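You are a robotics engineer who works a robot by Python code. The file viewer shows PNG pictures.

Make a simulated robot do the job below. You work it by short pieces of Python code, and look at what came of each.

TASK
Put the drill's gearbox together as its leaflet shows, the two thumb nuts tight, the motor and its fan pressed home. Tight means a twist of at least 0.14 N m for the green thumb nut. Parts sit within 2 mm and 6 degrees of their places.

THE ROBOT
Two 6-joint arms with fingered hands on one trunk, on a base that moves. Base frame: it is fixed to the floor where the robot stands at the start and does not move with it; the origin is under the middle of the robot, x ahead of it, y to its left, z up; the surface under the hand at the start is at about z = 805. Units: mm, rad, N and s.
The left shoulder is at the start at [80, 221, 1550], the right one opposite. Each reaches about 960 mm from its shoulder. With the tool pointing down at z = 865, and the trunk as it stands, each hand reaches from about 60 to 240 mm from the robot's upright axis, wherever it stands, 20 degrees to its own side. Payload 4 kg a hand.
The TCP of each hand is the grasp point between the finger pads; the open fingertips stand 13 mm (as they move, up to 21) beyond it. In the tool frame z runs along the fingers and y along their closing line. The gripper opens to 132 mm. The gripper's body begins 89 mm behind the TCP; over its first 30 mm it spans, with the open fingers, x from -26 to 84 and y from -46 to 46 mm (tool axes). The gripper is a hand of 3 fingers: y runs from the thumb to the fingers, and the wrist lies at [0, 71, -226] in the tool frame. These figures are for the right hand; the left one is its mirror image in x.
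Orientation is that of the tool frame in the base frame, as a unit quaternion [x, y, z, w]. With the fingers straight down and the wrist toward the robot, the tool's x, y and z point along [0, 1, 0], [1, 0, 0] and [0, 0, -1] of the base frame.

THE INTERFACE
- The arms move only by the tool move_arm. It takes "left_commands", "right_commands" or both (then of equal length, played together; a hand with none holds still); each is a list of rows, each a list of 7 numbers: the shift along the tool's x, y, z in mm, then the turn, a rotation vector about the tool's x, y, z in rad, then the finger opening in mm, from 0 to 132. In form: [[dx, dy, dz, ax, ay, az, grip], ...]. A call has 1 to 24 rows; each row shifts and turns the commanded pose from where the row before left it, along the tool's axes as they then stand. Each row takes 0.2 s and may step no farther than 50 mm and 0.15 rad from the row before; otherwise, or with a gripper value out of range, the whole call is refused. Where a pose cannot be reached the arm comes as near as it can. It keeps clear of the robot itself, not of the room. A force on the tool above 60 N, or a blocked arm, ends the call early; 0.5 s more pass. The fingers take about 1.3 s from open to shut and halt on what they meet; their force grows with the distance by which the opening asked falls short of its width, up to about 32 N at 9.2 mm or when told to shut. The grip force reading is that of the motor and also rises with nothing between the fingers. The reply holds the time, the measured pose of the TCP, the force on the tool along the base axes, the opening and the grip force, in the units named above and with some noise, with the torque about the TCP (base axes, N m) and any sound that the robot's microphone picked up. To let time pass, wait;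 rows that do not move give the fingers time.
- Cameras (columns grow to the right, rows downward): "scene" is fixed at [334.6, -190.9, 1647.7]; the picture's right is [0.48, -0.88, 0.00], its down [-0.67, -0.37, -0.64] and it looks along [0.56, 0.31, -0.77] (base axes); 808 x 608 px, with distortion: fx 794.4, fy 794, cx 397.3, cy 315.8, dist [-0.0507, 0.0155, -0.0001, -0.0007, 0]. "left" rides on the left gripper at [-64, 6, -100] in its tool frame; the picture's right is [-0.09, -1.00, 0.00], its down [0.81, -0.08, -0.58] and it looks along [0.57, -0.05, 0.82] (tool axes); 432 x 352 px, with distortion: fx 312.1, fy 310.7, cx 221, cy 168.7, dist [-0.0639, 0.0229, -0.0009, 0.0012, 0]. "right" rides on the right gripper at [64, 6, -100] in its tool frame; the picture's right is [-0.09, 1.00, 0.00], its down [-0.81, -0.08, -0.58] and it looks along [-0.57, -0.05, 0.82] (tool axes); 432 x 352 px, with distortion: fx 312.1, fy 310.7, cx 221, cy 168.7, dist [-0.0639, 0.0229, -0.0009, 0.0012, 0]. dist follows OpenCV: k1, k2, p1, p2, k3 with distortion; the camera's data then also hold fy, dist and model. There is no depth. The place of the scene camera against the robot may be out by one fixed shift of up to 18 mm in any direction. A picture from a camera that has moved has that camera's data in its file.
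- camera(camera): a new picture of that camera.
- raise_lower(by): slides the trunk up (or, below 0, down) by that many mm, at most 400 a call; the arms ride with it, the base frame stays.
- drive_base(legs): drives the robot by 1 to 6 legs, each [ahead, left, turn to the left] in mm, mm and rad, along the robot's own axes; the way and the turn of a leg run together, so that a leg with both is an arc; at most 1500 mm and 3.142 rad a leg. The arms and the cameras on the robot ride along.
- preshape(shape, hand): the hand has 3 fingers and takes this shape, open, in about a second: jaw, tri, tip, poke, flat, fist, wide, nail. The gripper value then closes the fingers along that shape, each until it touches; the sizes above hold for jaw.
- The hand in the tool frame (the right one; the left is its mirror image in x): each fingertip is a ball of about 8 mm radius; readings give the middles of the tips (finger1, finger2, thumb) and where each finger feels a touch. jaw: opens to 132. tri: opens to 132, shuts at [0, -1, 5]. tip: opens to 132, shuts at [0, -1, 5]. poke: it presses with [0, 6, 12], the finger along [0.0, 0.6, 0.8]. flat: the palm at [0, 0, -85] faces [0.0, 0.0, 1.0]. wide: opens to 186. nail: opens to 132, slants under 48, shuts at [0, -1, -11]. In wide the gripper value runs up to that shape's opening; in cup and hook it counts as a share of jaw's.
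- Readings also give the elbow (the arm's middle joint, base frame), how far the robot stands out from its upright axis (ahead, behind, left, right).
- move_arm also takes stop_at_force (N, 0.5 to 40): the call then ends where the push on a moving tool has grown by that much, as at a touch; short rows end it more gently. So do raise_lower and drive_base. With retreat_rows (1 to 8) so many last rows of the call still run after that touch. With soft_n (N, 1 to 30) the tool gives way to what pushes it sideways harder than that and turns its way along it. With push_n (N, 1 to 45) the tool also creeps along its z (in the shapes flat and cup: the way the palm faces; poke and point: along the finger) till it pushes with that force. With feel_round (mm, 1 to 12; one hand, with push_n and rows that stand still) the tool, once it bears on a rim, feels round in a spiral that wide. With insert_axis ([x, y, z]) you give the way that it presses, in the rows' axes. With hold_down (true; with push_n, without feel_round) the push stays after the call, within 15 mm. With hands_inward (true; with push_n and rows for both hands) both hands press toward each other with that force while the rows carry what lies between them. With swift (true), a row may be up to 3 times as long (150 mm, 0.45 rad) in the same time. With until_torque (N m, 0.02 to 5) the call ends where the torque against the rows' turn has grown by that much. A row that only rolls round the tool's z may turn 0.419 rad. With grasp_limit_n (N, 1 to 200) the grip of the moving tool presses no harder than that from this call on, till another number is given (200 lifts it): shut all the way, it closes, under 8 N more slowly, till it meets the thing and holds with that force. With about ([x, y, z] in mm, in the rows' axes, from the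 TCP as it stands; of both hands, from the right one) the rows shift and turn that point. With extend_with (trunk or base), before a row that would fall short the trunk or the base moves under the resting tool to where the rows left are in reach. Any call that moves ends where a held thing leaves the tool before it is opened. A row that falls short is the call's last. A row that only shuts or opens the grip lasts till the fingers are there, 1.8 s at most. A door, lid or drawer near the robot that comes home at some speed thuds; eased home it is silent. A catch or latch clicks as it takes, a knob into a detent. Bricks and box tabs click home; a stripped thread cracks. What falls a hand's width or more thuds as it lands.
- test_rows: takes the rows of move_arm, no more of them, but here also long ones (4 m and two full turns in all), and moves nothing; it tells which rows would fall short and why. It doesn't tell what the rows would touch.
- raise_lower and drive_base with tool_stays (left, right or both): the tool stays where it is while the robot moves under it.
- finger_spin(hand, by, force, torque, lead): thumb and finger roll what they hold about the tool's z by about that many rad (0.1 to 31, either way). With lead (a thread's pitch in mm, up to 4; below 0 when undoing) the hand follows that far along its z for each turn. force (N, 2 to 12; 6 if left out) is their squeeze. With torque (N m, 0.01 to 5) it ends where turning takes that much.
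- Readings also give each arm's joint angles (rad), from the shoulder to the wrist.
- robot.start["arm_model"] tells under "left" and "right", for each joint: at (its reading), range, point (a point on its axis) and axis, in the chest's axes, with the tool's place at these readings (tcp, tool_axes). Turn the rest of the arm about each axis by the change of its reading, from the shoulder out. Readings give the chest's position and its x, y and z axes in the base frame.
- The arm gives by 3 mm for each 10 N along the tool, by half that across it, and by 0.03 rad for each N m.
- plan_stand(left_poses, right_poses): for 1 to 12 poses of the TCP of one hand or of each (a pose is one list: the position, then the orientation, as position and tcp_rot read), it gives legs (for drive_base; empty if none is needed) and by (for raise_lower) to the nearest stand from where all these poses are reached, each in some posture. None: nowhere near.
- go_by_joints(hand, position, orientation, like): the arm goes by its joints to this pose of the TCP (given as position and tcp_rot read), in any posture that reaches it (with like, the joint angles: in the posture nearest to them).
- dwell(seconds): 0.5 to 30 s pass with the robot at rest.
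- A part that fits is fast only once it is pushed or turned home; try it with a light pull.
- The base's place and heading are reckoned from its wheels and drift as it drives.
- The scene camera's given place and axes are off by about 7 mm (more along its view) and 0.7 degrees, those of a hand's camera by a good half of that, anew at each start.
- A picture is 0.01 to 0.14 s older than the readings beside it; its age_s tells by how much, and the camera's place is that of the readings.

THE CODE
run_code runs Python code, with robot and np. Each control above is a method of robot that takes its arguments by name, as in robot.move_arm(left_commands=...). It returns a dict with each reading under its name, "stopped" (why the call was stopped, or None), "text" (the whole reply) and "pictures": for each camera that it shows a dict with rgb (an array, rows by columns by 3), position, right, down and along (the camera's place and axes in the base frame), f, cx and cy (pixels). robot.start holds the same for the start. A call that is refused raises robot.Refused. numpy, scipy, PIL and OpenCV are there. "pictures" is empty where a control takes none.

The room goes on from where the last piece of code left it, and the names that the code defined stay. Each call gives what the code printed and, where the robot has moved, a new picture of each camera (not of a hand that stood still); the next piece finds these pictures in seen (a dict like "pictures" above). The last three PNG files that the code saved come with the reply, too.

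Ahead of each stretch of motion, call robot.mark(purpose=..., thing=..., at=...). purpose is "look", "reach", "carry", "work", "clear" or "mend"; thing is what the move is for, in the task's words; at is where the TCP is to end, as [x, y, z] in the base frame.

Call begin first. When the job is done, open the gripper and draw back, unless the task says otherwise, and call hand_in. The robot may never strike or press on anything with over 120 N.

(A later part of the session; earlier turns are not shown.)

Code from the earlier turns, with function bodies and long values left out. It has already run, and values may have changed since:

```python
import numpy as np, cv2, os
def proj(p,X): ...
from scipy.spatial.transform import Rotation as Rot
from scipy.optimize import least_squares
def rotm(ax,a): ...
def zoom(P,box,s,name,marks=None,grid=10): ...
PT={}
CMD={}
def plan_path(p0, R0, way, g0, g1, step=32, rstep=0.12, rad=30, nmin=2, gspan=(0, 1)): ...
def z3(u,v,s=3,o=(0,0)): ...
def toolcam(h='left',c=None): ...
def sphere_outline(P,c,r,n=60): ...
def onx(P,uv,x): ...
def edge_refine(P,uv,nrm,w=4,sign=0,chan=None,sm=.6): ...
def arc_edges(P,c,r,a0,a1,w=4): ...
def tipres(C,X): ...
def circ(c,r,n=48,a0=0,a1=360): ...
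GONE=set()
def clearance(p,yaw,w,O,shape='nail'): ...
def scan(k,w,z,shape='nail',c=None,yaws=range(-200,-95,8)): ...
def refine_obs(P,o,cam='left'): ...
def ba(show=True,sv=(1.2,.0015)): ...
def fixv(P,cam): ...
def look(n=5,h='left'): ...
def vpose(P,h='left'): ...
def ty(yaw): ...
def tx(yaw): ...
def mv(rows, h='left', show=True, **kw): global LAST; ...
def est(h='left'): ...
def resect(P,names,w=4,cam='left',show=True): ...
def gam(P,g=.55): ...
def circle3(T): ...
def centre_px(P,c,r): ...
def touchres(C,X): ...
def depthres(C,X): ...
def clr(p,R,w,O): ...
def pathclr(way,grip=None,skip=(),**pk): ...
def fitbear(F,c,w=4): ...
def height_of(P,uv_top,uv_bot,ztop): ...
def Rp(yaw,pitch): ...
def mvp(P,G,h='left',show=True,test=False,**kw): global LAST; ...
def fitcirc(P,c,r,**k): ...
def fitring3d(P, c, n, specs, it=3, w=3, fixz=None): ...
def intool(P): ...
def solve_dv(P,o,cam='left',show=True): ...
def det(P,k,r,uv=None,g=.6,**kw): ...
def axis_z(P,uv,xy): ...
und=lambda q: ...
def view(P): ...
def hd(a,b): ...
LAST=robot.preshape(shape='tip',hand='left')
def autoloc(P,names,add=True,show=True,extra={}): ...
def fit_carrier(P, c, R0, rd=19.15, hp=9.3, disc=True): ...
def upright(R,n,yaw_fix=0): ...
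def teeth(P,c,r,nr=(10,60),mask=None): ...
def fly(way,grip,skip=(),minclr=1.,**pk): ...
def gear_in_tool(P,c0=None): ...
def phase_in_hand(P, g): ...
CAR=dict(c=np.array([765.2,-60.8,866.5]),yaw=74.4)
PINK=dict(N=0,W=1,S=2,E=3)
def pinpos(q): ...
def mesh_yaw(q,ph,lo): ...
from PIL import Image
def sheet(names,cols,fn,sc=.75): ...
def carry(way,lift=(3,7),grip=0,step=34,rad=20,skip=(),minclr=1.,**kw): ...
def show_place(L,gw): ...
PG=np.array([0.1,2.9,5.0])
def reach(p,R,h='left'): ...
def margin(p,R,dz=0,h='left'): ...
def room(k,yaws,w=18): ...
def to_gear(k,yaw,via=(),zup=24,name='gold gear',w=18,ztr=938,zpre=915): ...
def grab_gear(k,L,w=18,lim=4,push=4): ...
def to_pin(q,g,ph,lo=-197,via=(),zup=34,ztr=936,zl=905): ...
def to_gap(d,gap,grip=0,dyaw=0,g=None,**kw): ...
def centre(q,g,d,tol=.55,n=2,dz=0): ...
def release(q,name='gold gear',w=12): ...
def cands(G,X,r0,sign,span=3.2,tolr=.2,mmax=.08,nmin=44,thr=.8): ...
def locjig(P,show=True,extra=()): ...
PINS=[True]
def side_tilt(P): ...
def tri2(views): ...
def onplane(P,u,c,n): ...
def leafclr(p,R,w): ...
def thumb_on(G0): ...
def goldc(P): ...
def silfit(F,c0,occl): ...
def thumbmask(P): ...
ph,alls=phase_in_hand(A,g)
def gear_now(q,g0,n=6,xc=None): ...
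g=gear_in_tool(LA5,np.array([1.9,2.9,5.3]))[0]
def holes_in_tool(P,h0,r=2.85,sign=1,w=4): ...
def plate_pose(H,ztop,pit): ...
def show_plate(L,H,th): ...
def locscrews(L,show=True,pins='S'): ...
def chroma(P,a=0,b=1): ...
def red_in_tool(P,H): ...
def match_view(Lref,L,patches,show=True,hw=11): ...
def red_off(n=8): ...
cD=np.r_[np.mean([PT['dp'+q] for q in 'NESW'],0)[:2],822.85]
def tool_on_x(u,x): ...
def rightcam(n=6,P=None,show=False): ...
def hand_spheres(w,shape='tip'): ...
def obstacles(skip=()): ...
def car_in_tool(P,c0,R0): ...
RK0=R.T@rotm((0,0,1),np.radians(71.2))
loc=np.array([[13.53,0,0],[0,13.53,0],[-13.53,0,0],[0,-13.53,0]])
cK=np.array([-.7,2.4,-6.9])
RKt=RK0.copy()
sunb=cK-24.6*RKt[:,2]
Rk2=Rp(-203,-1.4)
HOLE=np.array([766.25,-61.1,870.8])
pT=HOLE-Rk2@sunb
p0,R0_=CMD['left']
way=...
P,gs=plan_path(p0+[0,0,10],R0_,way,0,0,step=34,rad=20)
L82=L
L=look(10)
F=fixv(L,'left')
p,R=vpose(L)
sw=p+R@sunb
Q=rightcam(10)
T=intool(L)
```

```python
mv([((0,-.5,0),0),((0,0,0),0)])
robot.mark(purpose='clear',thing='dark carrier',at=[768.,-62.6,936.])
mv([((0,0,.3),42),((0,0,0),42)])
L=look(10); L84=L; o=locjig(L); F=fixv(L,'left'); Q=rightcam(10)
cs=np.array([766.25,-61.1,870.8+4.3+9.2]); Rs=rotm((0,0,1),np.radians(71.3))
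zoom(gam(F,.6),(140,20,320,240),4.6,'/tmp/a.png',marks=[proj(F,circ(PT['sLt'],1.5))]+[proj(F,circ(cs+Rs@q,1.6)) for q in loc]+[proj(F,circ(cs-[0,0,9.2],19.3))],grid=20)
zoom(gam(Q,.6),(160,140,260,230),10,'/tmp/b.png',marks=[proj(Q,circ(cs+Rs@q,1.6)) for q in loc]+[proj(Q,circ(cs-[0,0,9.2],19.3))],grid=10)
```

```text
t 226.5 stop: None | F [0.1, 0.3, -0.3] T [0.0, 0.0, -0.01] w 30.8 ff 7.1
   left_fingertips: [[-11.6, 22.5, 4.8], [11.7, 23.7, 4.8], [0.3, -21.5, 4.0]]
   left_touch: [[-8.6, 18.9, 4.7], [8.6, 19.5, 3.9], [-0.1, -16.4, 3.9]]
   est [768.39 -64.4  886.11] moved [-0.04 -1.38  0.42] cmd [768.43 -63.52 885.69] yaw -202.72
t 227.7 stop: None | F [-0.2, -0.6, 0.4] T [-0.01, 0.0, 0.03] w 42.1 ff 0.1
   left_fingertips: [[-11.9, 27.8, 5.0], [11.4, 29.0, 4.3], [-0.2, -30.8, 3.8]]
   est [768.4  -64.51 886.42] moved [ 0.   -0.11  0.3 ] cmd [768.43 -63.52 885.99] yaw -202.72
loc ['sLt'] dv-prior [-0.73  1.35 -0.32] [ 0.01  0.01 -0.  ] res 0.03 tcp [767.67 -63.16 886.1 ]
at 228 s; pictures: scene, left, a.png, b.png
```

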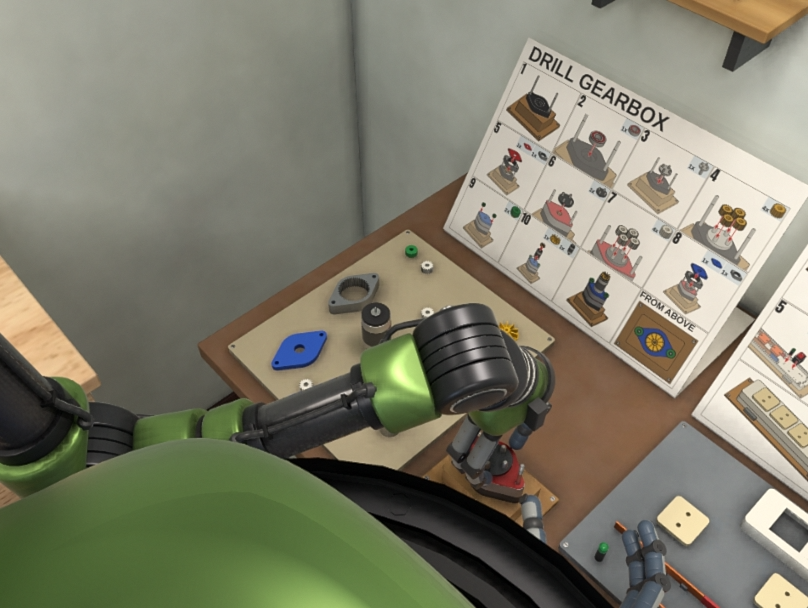

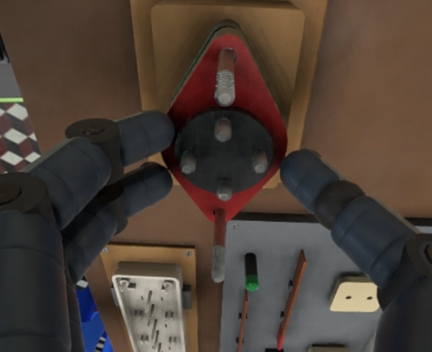

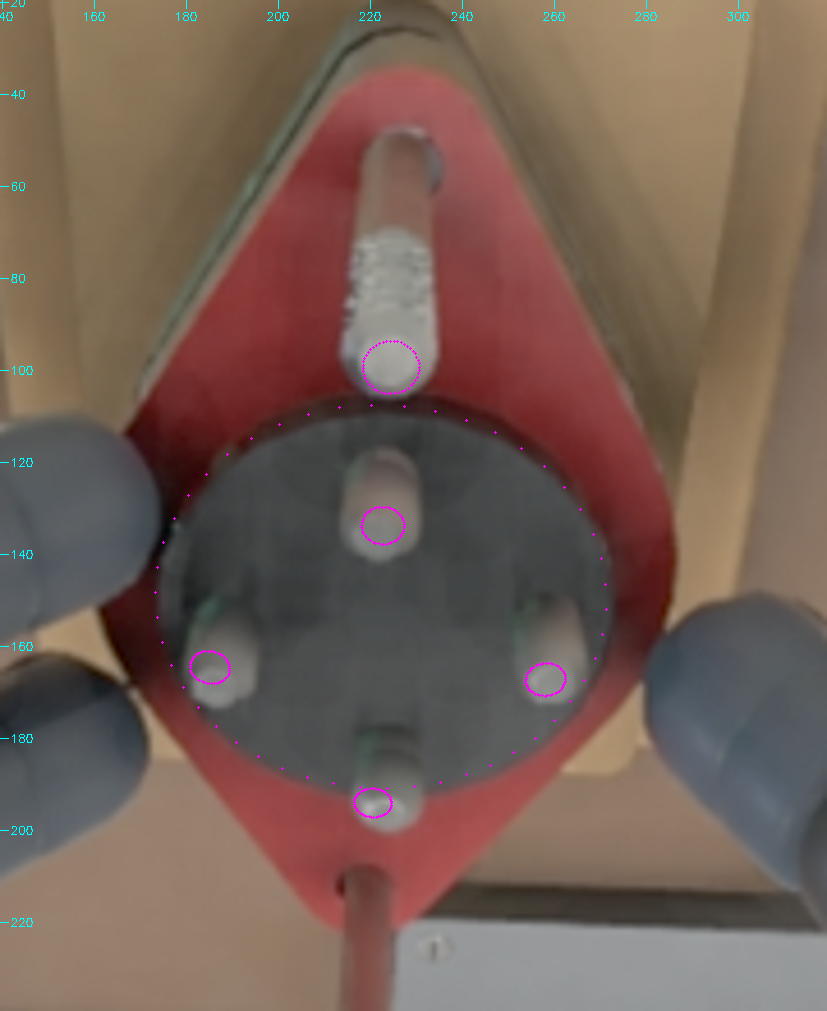

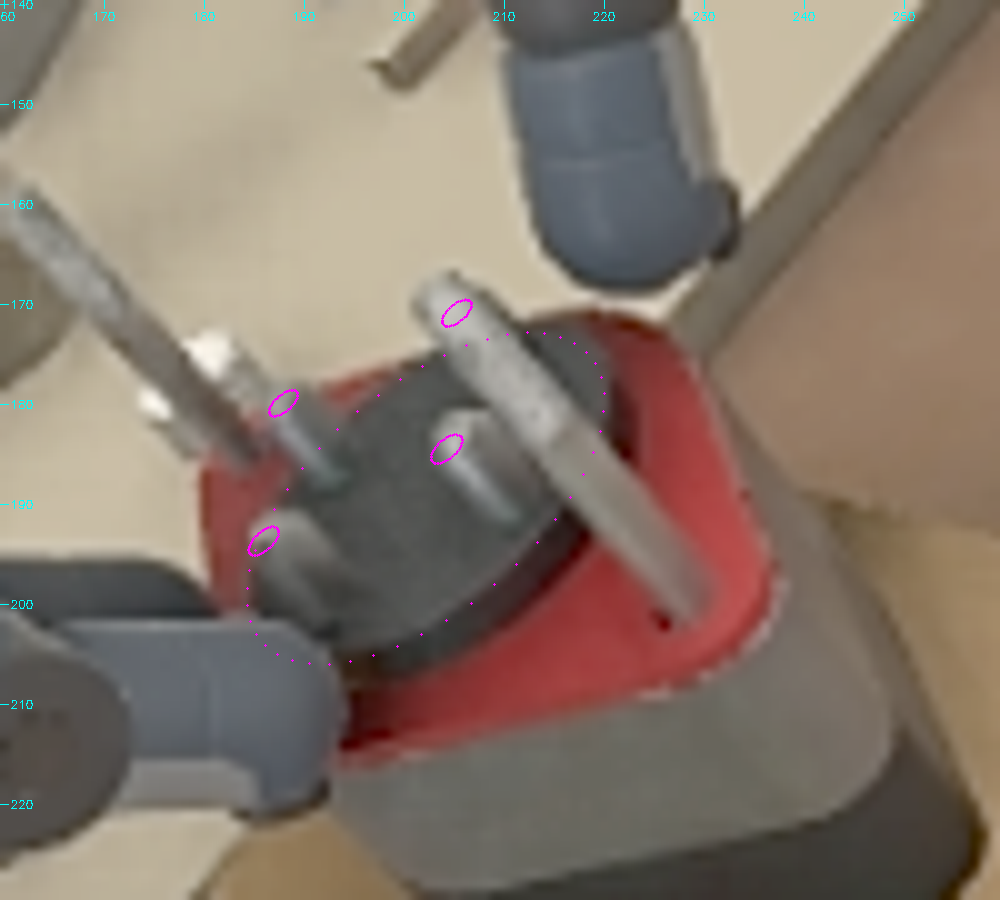

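```python
L=look(20); o=locjig(L); F=fixv(L,'left'); Q=rightcam(20); L84=L
ims=[zoom(gam(F,.6),(u-14,v-18,u+14,v+10),16,None,grid=5) for u,v in ((222,135),(187,168),(224,195),(259,167))]
Image.fromarray(np.hstack(ims)).save('/tmp/a.png')
zoom(gam(Q,.6),(178,165,218,205),24,'/tmp/b.png',grid=5)
```

```text
loc ['sLt'] dv-prior [-0.73  1.35 -0.32] [ 0.01  0.01 -0.  ] res 0.03 tcp [767.66 -63.16 886.1 ]
at 228 s; pictures: a.png, b.png
```

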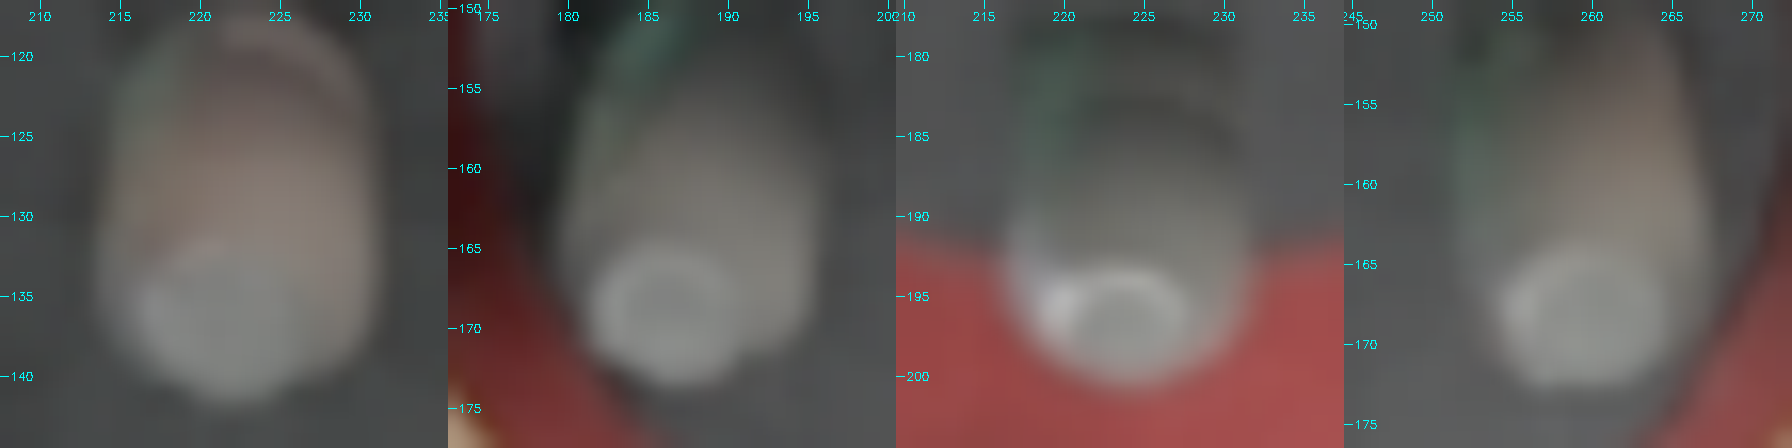

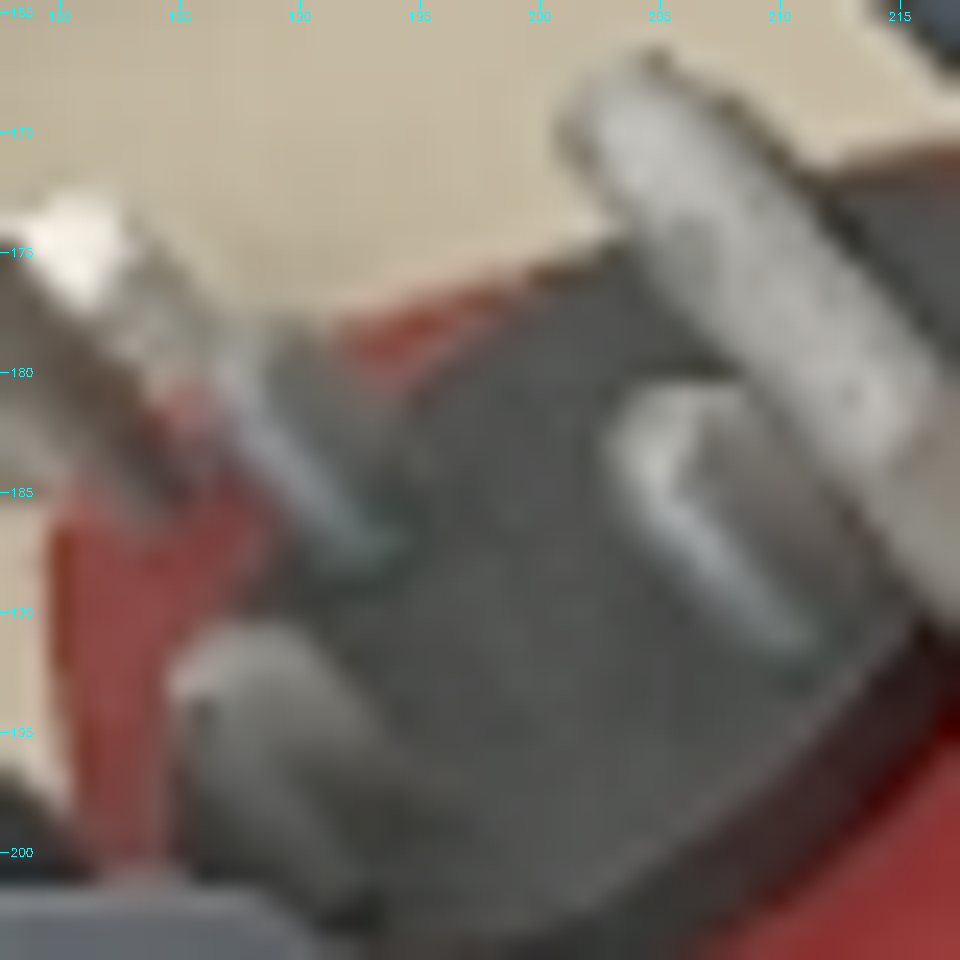

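```python
oL={'N':(222.2,137.0),'W':(186.3,169.4),'S':(224.0,196.8),'E':(259.8,168.4)}; oR={'N':(187.7,179.0),'W':(186.7,192.3),'S':(204.8,182.4)}
for q in oR: print(q,tri2([(F,oL[q]),(Q,oR[q])]))
def fcar(x):
    Rk=Rot.from_rotvec([x[4],x[5],0]).as_matrix()@rotm((0,0,1),x[3]); X={q:x[:3]+Rk@loc[PINK[q]] for q in 'NWSE'}
    return np.r_[np.concatenate([proj(F,X[q])-oL[q] for q in oL])/.3,np.concatenate([proj(Q,X[q])-oR[q] for q in oR])/.35,x[4:]/.02]
s=least_squares(fcar,np.r_[cs,np.radians(73),0,0]); print(s.x[:3],np.degrees(s.x[3:]),np.round(s.fun,1))
```

```text
N (array([770.37, -48.97, 885.37]), np.float64(0.18733440417901948))
W (array([753.65, -58.37, 885.38]), np.float64(0.23646968265711352))
S (array([763.1 , -74.8 , 885.37]), np.float64(0.03936615466934069))
[766.61 -61.86 885.33] [74.52  0.38  0.29] [-0.1 -0.2  1.   0.1 -0.2  0.3  0.3  0.2 -1.   0.8 -1.   0.7  0.2  0.6  0.3  0.3]
at 228 s; pictures: none, as the robot has not moved
```

```python
CAR['c']=np.array([766.6,-61.85,885.35]); CAR['yaw']=74.5; PINS[0]=True
for k,ys in (('w4',range(-200,-140,8)),('w3',range(-180,-120,8)),('w2',range(-195,-135,8)),('w1',range(-190,-110,8))):
    print(k); room(k,ys)
```

```text
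w4
-200 (5.1, 'motor') (5.1, 'motor') -0.02
-192 (5.5, 'nutB') (5.3, 'nutB') 0.16
-184 (3.2, 'nutB') (3.8, 'nutB') 0.34
-176 (1.0, 'nutB') (2.6, 'nutB') 0.51
-168 (-1.0, 'nutB') (1.9, 'nutB') 0.66
-160 (-2.2, 'nutB') (1.6, 'nutB') 0.7
-152 (-2.4, 'nutB') (1.9, 'nutB') 0.62
-144 (-1.7, 'nutB') (2.8, 'nutB') 0.53
w3
-180 (12.8, 'blue') (15.8, 'blue') 0.14
-172 (10.4, 'blue') (14.1, 'blue') 0.33
-164 (8.5, 'blue') (12.7, 'blue') 0.51
-156 (7.0, 'blue') (11.6, 'blue') 0.55
-148 (6.0, 'blue') (11.0, 'blue') 0.57
-140 (5.6, 'blue') (10.7, 'blue') 0.59
-132 (5.8, 'blue') (10.8, 'blue') 0.52
-124 (6.6, 'blue') (11.4, 'blue') 0.42
w2
-195 (11.7, 'motor') (14.5, 'motor') -0.12
-187 (10.3, 'motor') (13.1, 'motor') 0.07
-179 (11.1, 'motor') (13.6, 'motor') 0.25
-171 (13.9, 'motor') (15.9, 'motor') 0.43
-163 (18.2, 'motor') (19.7, 'motor') 0.59
-155 (23.7, 'motor') (24.6, 'motor') 0.74
-147 (22.3, 'motor') (22.3, 'motor') 0.73
-139 (17.1, 'motor') (17.1, 'motor') 0.65
w1
-190 (16.1, 'nutA') (12.2, 'nutA') -0.14
-182 (16.7, 'nutA') (14.2, 'nutA') 0.06
-174 (13.9, 'nutA') (13.8, 'nutA') 0.25
-166 (10.9, 'nutA') (11.6, 'nutA') 0.43
-158 (7.9, 'nutA') (9.3, 'nutA') 0.61
-150 (5.0, 'nutA') (7.2, 'nutA') 0.77
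-142 (2.2, 'nutA') (5.3, 'nutA') 0.83
-134 (-0.2, 'nutA') (3.7, 'nutA') 0.76
-126 (-1.9, 'nutA') (2.6, 'nutA') 0.68
-118 (-2.8, 'nutA') (2.1, 'nutA') 0.61
at 228 s; pictures: none, as the robot has not moved
```

```python
ALL=['w1','w2','w3','w4','nutA','nutB','rAN','rAF','blueN','blueF','b1','b2']
def hover(k,n=6):
    L=look(n); o=autoloc(L,[a for a in ALL if a not in GONE and a!='nutA' or a==k],add=False)
    F=fixv(L,'left'); zoom(F,(0,0,432,352),2,'/tmp/a.png',marks=[proj(F,circ(PT[k],3.0)),proj(F,circ(PT[k],9))],grid=0); return L,o
to_gear('w4',-190,name='white gear',zpre=905)
L85,o=hover('w4')
```

```text
rows 11 min clearance (17.0, 'nutB')
t 230.5 stop: None | F [0.0, 0.3, 0.1] T [-0.03, 0.02, -0.01] w 17.7 ff 0.1
   left_fingertips: [[-12.6, 16.6, 5.0], [11.9, 16.8, 5.4], [0.2, -18.5, 4.5]]
tcp [853.6   80.12 846.62] yaw -190.29 tilt [0.53 0.21] | cmd [854.08  80.32 847.87] -190.00
loc ['w4', 'b2'] dv-prior [-0.41 -0.11  0.28] [-0.01  0.01 -0.01] res 0.04 tcp [852.99  79.6  847.29]
rejected [('nutB', 3.83, 0.07, 20), ('b1', 2.85, 9.0, 0)]
at 230 s; pictures: scene, left, a.png
```

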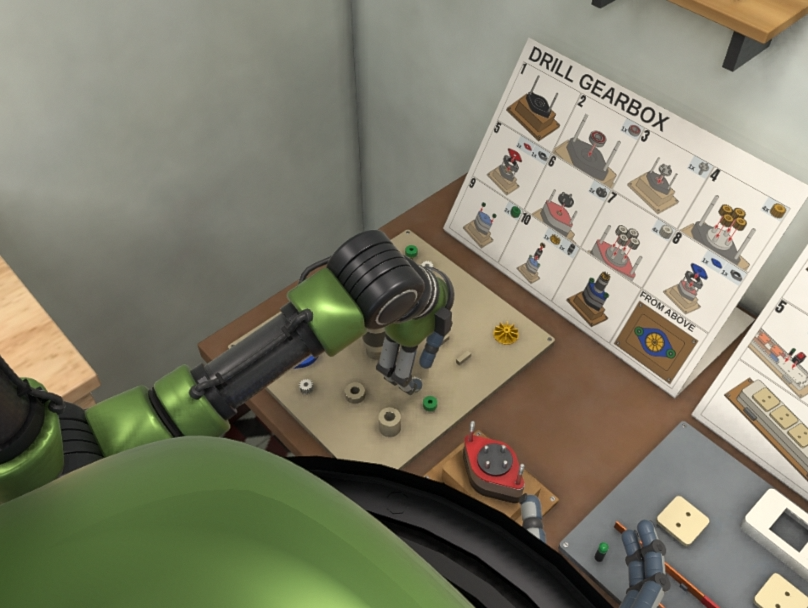

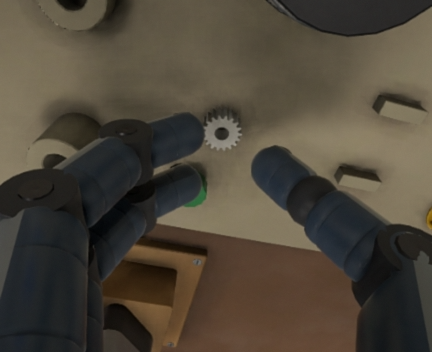

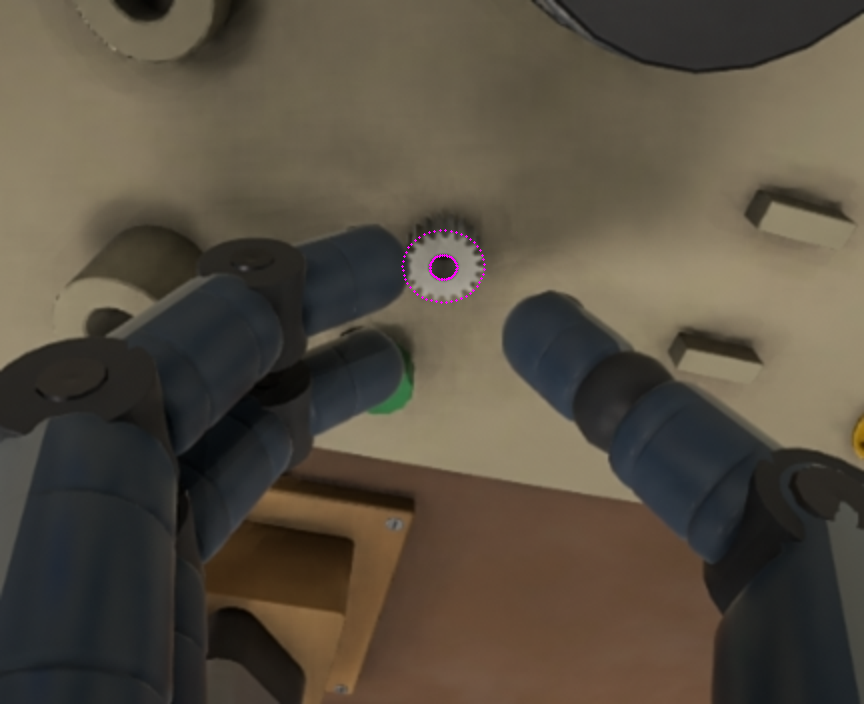

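```python
_obst2=obstacles
def obstacles(skip=()): return _obst2(skip)+[('cupD',cD[:2],13.6,821.)]
def grab_gear(k,L,w=18,lim=4,push=4):
    p,R=vpose(L); d=PT[k]-(p+R@PG); print('to go',d); dz=d[2]+1.2; d[:2]*=.8
    mv([((d[0]*.6,d[1]*.6,dz*.25),w),((d[0]*.4,d[1]*.4,dz*.4),w),((0,0,dz*.25),w),((0,0,dz*.1),w)],show=False)
    assert not LAST['stopped'] and LAST['left_contact_force'][2]<8, LAST['text']
    mv([((0,0,-.5),w),((0,0,0),w),((0,0,0),w)],push_n=push,show=False)
    print('z',est()[2],LAST.get('left_touch')); assert est()[2]<PT[k][2]+7.5
    mv([((0,0,0),0),((0,0,0),0)],push_n=push,grasp_limit_n=lim,show=False)
    mv([((0,0,0),0),((0,0,0),0)],push_n=7,grasp_limit_n=2.5)
    return look(5)
def pick_and_bring(k,L,q,lo,zl=905,via=()):
    global g,ph,LAp
    A=grab_gear(k,L); LAp=A; f=gear_in_tool(A,PG+[0,0,.2]); g=f[0]; ph,alls=phase_in_hand(A,g); print(f,ph,alls)
    assert 3<LAST['left_width']<10 and np.linalg.norm((g-PG)[:2])<2.5
    way,pT=to_pin(q,g,ph,lo=lo,zl=zl,ztr=938,zup=32,via=via)
    robot.mark(purpose='carry',thing='white gear',at=[float(x) for x in pT+[0,0,11]])
    carry(way,skip=(k,),step=36); GONE.add(k)
    L,gw,d=gear_now(q,g); show_place(L,gw); return L,gw,d
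def show_place(L,gw):
    F=fixv(L,'left'); Q=rightcam(8)
    zoom(gam(F,.7),(140,0,380,220),4.5,'/tmp/a.png',marks=[proj(F,circ(pinpos(q),1.55)) for q in 'NEWS']+[proj(F,circ(PT['sLt'],1.5)),proj(F,circ(CAR['c']-[0,0,9.6],19.3)),proj(F,circ(PT['b2'],2.85))],grid=10)
    zoom(gam(Q,.7),(145,130,255,220),8,'/tmp/b.png',marks=[proj(Q,circ(pinpos(q),1.55)) for q in 'NEWS']+[proj(Q,circ(gw-[0,0,9.3],9))],grid=10)
L86,gw,d=pick_and_bring('w4',L85,'W',-205)
```

```text
to go [  1.08   0.68 -23.42]
z 823.742229430086 [[-10.7, 16.3, 13.8], [12.5, 15.7, 14.4], [0.9, -19.2, 14.4]]
t 234.3 stop: None | F [0.5, 0.1, 5.8] T [0.02, -0.04, 0.03] w 6.6 ff 2.5
   left_mean force: [0.13, 0.01, 4.64]
   left_fingertips: [[-11.7, 11.1, 4.8], [11.7, 11.0, 5.5], [-0.2, -11.1, 3.7]]
   left_touch: [[-6.5, 7.8, 6.8], [5.5, 8.3, 5.4], [0.7, -8.1, 9.5]]
   est [855.9   81.39 823.86] moved [0.46 1.35 0.33] cmd [855.9   81.39 823.86] yaw -189.77
(array([0.24, 3.19, 5.2 ]), np.float64(3.180142263986491), 0.04560694649963559, 48) -1.313933762922062 [np.float64(-1.5), np.float64(-0.9), np.float64(-1.8), np.float64(-0.8)]
yaw -202.68707945575267
clear at pin (22.8, 'stud') margins 0.34 0.31
rows 12 min clr (6.9, 'nutB')
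t 237.3 stop: None | F [-0.3, 0.6, -0.5] T [0.01, -0.03, 0.01] w 4.9 ff 3.0
   left_fingertips: [[-11.7, 11.1, 4.8], [11.7, 10.8, 5.7], [0.5, -12.5, 3.6]]
   left_touch: [[-5.9, 6.6, 4.6], [5.9, 7.6, 5.0], [0.2, -5.1, 6.4]]
   est [756.26 -60.63 920.09] moved [ -99.64 -142.03   96.23] cmd [756.56 -59.22 922.58] yaw -202.28 tilt [ 0.36 -0.1 ]
loc ['sLt'] dv-prior [-0.24  0.54 -0.17] [ 0.01  0.   -0.  ] res 0.02 tcp [756.02 -60.1  919.93]
in tool [-0.16  2.84  5.2 ] [ 3.09  0.03 48.  ] used [0.04 2.83 5.5 ] | d [  0.14   0.84 -29.06] gap 19.76 tilt (3.2, 0.02)
at 237 s; pictures: scene, left, a.png, b.png
```

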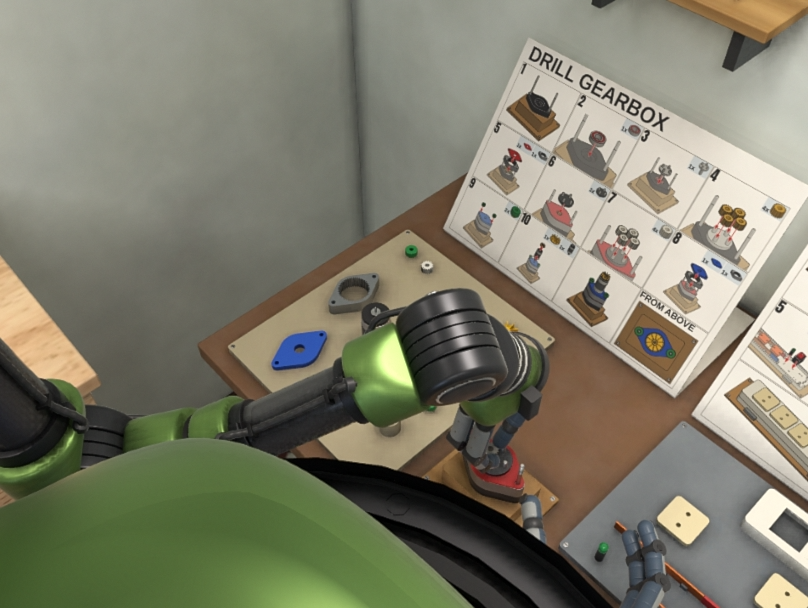

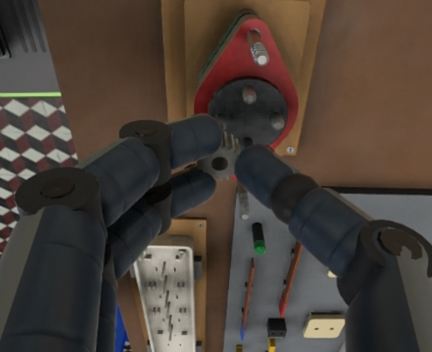

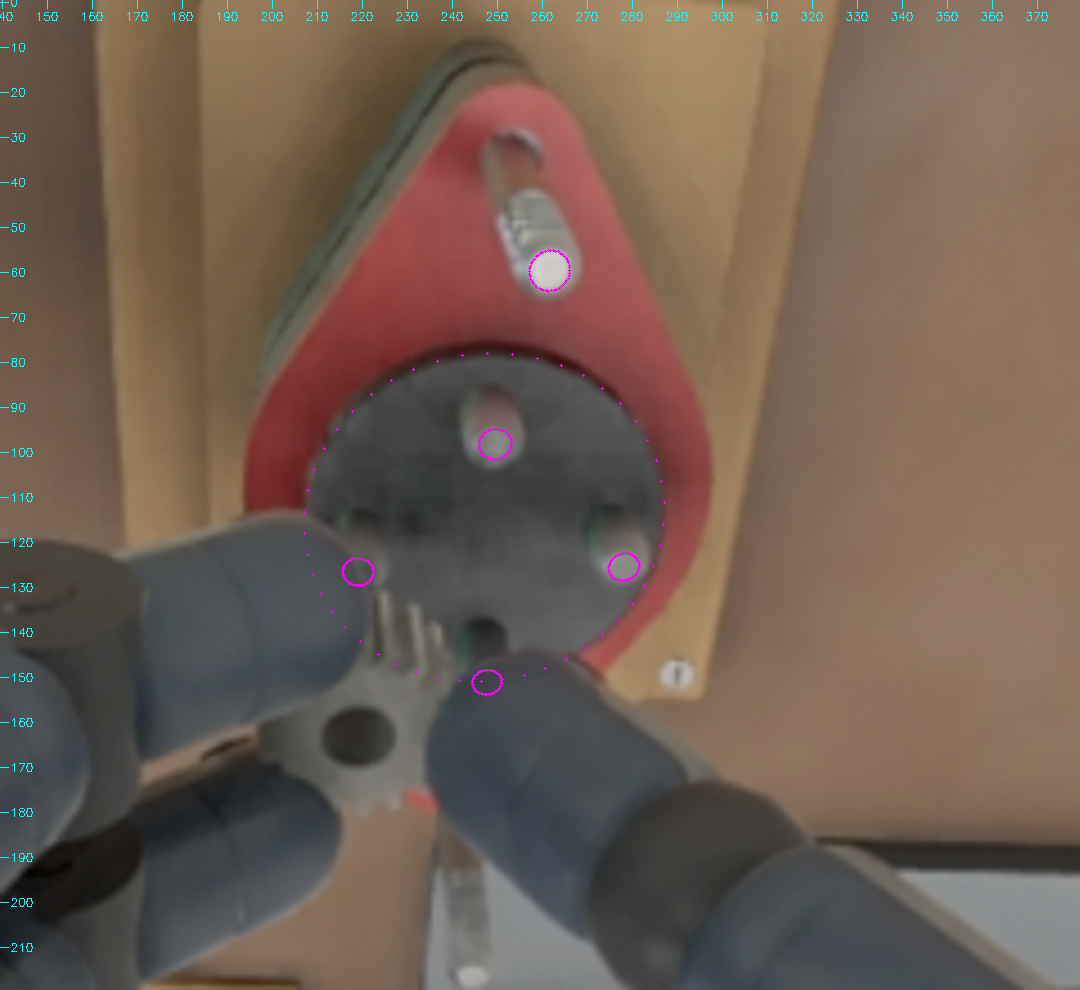

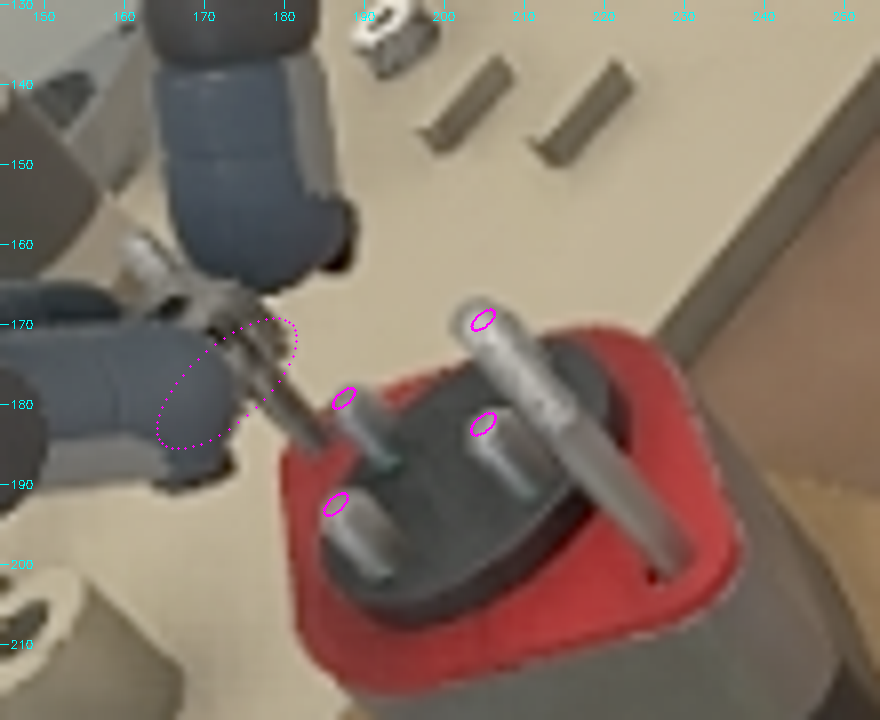

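```python
def place_gear(q,d,gap=2.0,tol=.65,name='white gear',sink=0):
    d=np.array(d); d[:2]*=.8
    to_gap(d,gap,show=False); print('F',LAST['left_contact_force'],LAST.get('left_touch'))
    for i in range(3):
        L,gw,d=gear_now(q,g)
        if 'sLt' not in LOC[0]: print('no stud'); show_place(L,gw); return L,False
        if np.hypot(*d[:2])<tol: break
        if i==2: show_place(L,gw); return L,False
        touching=any(t is not None and t[2]>7.5 for t in LAST['left_touch'])
        dz=.7 if touching else float(np.clip(d[2]+9.3+gap,-1.2,0))
        mv([((d[0]*.8,d[1]*.8,dz),0),((0,0,0),0)],show=False); print('F',LAST['left_contact_force'],LAST.get('left_touch'))
    if sink: mv([((0,0,d[2]+9.3-sink),0),((0,0,0),0)],show=False); print('F',LAST['left_contact_force'])
    return release(q,name=name,w=13),True
_lj=locjig; LOC=[{}]
def locjig(P,show=True):
    LOC[0]=_lj(P,show); return LOC[0]
L87,ok=place_gear('W',d,gap=1.3,sink=1.0)
```

```text
F [0.9, 0.5, 0.9] [[-5.9, 7.2, 4.8], [6.4, 8.1, 5.0], [-0.2, -5.0, 5.6]]
loc ['sLt'] dv-prior [-0.19  0.02 -0.02] [ 0.  0. -0.] res 0.01 tcp [755.71 -60.26 901.3 ]
in tool [-0.14  2.68  5.2 ] [ 3.07  0.04 48.  ] used [0.05 2.66 5.49] | d [  0.3    1.07 -10.45] gap 1.15 tilt (7.9, 0.09)
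F [-0.9, 0.5, 0.3] [[-6.0, 7.4, 5.3], [6.6, 8.0, 5.1], [-0.5, -5.1, 5.0]]
loc ['sLt'] dv-prior [-0.03 -0.54  0.19] [-0.01  0.   -0.  ] res 0.02 tcp [755.59 -59.17 901.4 ]
in tool [-0.16  2.66  5.2 ] [ 3.08  0.04 48.  ] used [0.04 2.64 5.5 ] | d [  0.39  -0.02 -10.53] gap 1.23 tilt (8.4, 0.1)
F [0.8, 0.3, -0.1]
t 240.7 stop: None | F [-0.8, 0.2, -0.9] T [0.01, -0.02, 0.01] w 10.5 ff 0.2
   left_mean force: [0.11, 0.13, -0.06]
   left_fingertips: [[-11.2, 13.4, 5.3], [11.6, 14.4, 5.9], [0.4, -15.3, 5.1]]
   est [756.17 -58.71 899.41] moved [ 0.2   0.21 -0.4 ] cmd [756.91 -57.7  901.89] yaw -202.38
loc ['sLt', 'pinW'] dv-prior [-0.05 -0.13 -0.92] [-0.01 -0.02  0.04] res 0.64 tcp [756.12 -58.85 898.49]
at 241 s; pictures: scene, left, a.png, b.png
```

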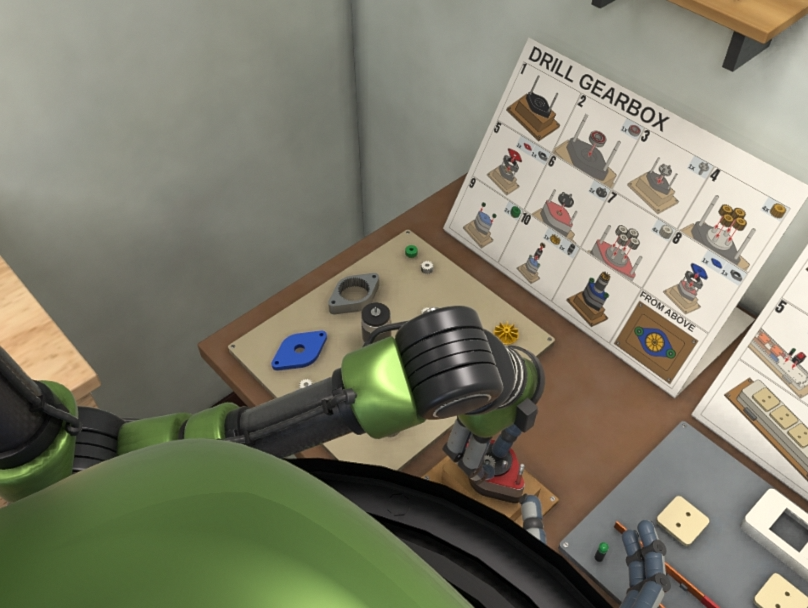

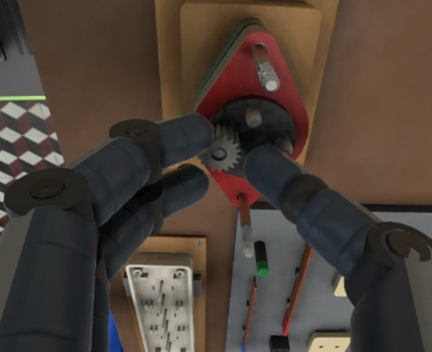

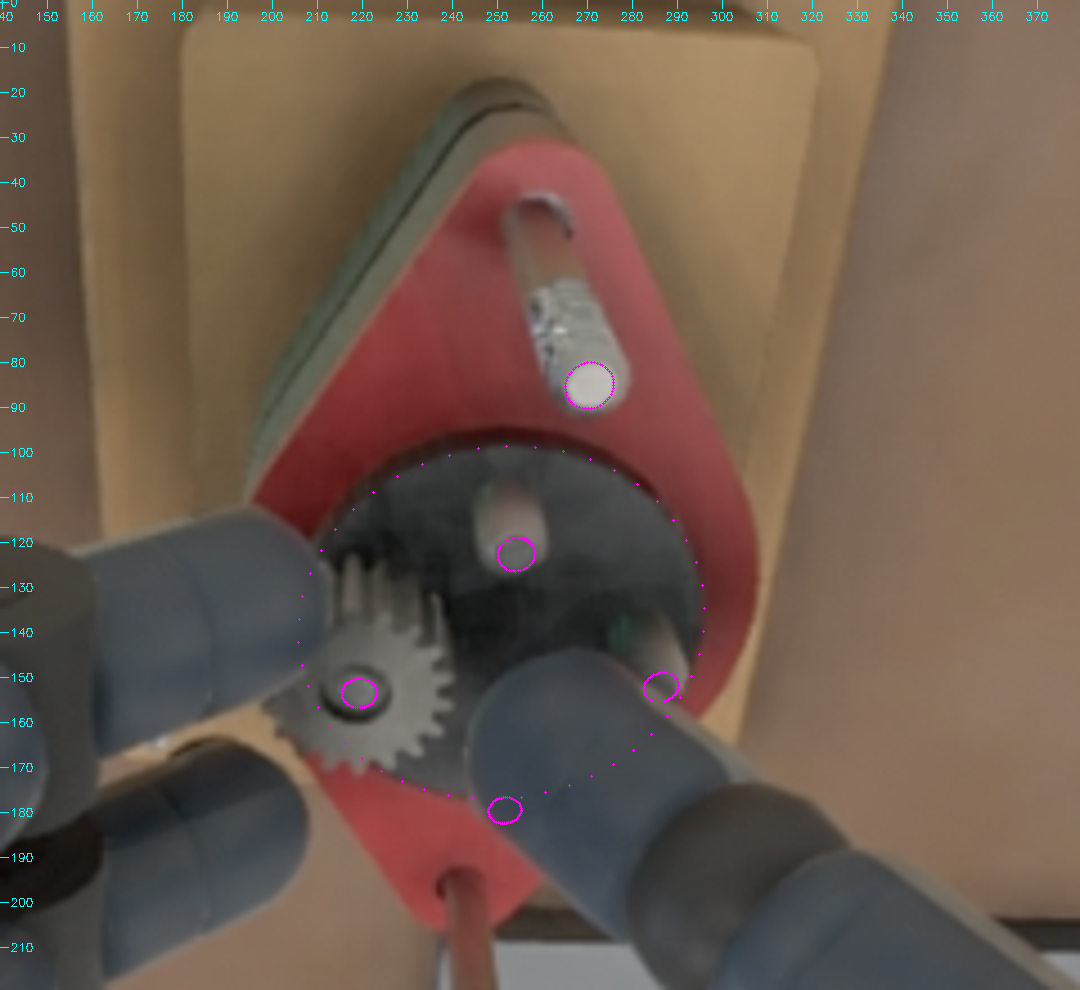

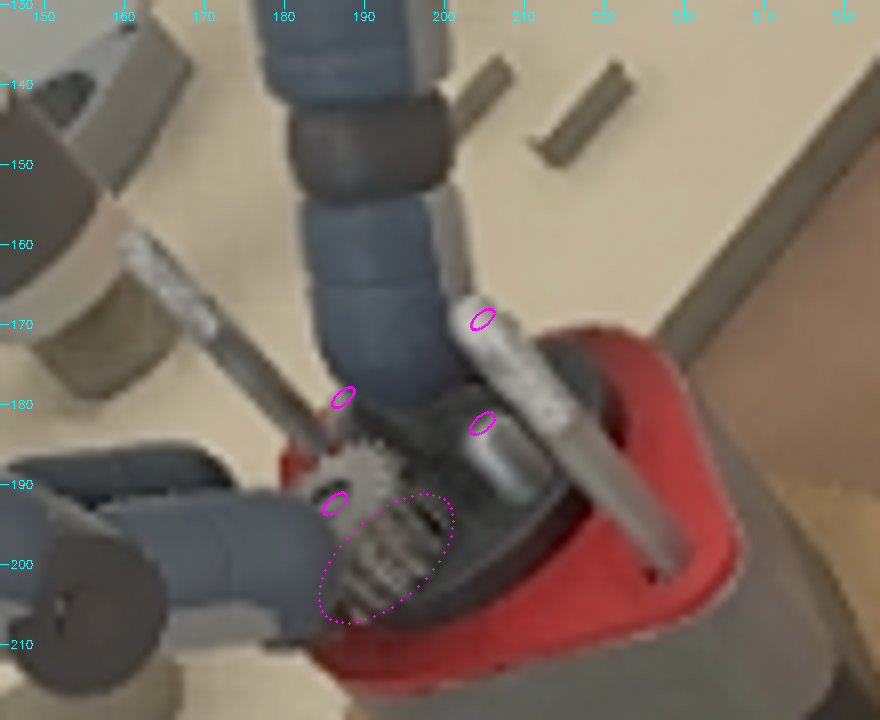

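```python
to_gear('w3',-170,name='white gear',zpre=905)
L88,o=hover('w3')
```

```text
rows 14 min clearance (21.1, 'stud')
t 244.0 stop: None | F [-1.6, 0.2, 0.5] T [0.02, 0.01, -0.04] w 14.2 ff 0.1
   left_fingertips: [[-11.4, 17.3, 5.0], [11.8, 16.1, 6.2], [-0.3, -16.0, 5.5]]
tcp [782.15 201.54 845.39] yaw -170.04 tilt [0.33 0.19] | cmd [785.35 201.55 847.86] -170.00
loc ['w3', 'blueN', 'blueF'] dv-prior [-0.36  0.02 -0.56] [-0.01  0.01 -0.01] res 0.5 tcp [781.56 201.24 844.58]
rejected [('nutB', 2.59, 0.15, 48), ('b1', 2.85, 9.0, 0)]
at 244 s; pictures: scene, left, a.png
```

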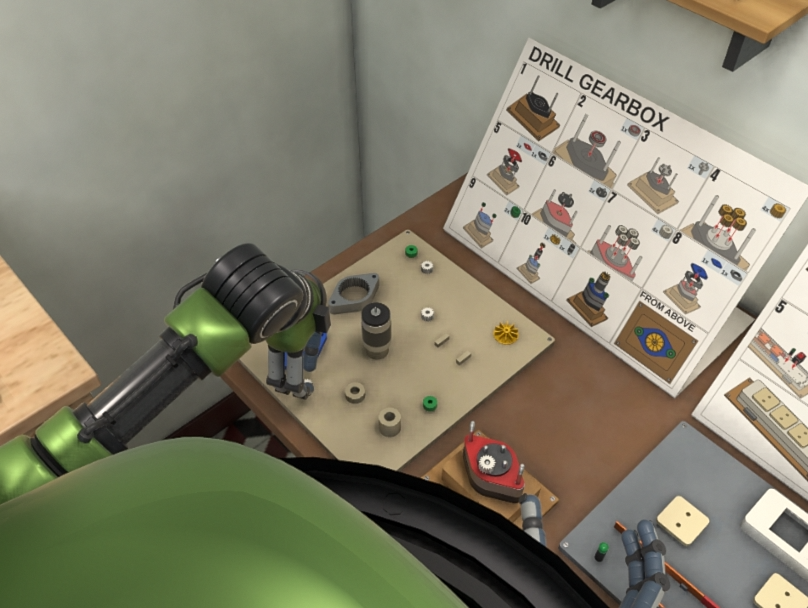

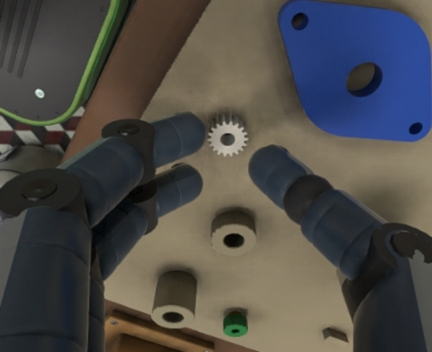

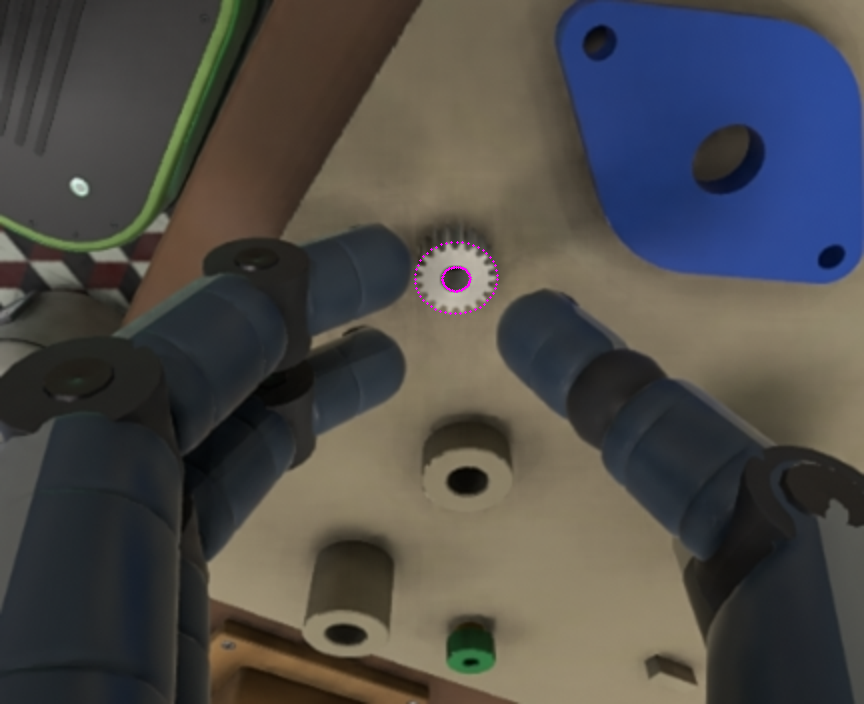

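```python
def pick_and_bring(k,L,q,lo,zl=905,via=(),w=18):
    global g,ph,LAp
    A=grab_gear(k,L,w=w); LAp=A; f=gear_in_tool(A,PG+[0,0,.2]); g=f[0]; ph,alls=phase_in_hand(A,g); print(f,ph,alls)
    assert 3<LAST['left_width']<10 and np.linalg.norm((g-PG)[:2])<2.5
    way,pT=to_pin(q,g,ph,lo=lo,zl=zl,ztr=938,zup=32,via=via)
    robot.mark(purpose='carry',thing='white gear',at=[float(x) for x in pT+[0,0,11]])
    carry(way,skip=(k,),step=36); GONE.add(k)
    L,gw,d=gear_now(q,g); show_place(L,gw); return L,gw,d
L89,gw,d=pick_and_bring('w3',L88,'N',-188,w=21.5)
```

```text
to go [  3.8    0.3  -20.73]
z 825.2974538175608 [[-10.8, 17.8, 14.5], [13.0, 17.2, 14.2], None]
t 248.0 stop: None | F [0.4, -0.9, 7.1] T [-0.02, -0.03, -0.07] w 5.1 ff 3.0
   left_mean force: [0.06, -0.02, 5.65]
   left_fingertips: [[-11.9, 10.8, 5.1], [11.8, 10.8, 5.7], [0.0, -11.8, 3.0]]
   left_touch: [[-6.8, 7.5, 6.6], [9.1, 8.1, 9.9], [-0.9, -8.8, 9.5]]
   est [787.5  200.89 824.36] moved [ 0.43  0.11 -0.46] cmd [787.5  200.89 824.36] yaw -170.08
(array([0.39, 2.77, 5.2 ]), np.float64(3.1743873043452644), 0.030338763039225336, 48) 6.727401783078562 [np.float64(6.7), np.float64(6.6), np.float64(7.0), np.float64(6.7)]
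yaw -180.7284150017533
clear at pin (10.5, 'stud') margins 0.52 0.43
rows 14 min clr (10.5, 'stud')
t 251.4 stop: None | F [0.6, -0.4, -0.5] T [0.0, 0.04, 0.04] w 4.2 ff 2.1
   left_fingertips: [[-11.9, 10.8, 5.1], [11.8, 10.8, 5.7], [0.0, -11.8, 3.0]]
   left_touch: [[-6.1, 7.2, 6.2], [5.7, 7.4, 6.5], [0.2, -4.7, 7.1]]
   est [771.95 -48.28 918.6 ] moved [ -15.55 -249.17   94.25] cmd [772.95 -48.46 922.57] yaw -180.48 tilt [0.59 0.05]
loc ['b2'] dv-prior [-0.51 -0.26 -0.1 ] [-0.01  0.01 -0.  ] res 0.05 tcp [771.44 -48.55 918.5 ]
in tool [0.01 2.54 5.2 ] [ 3.12  0.08 48.  ] used [0.2  2.52 5.48] | d [  1.24  -0.09 -27.65] gap 18.35 tilt (5.9, 0.06)
at 251 s; pictures: scene, left, a.png, b.png
```

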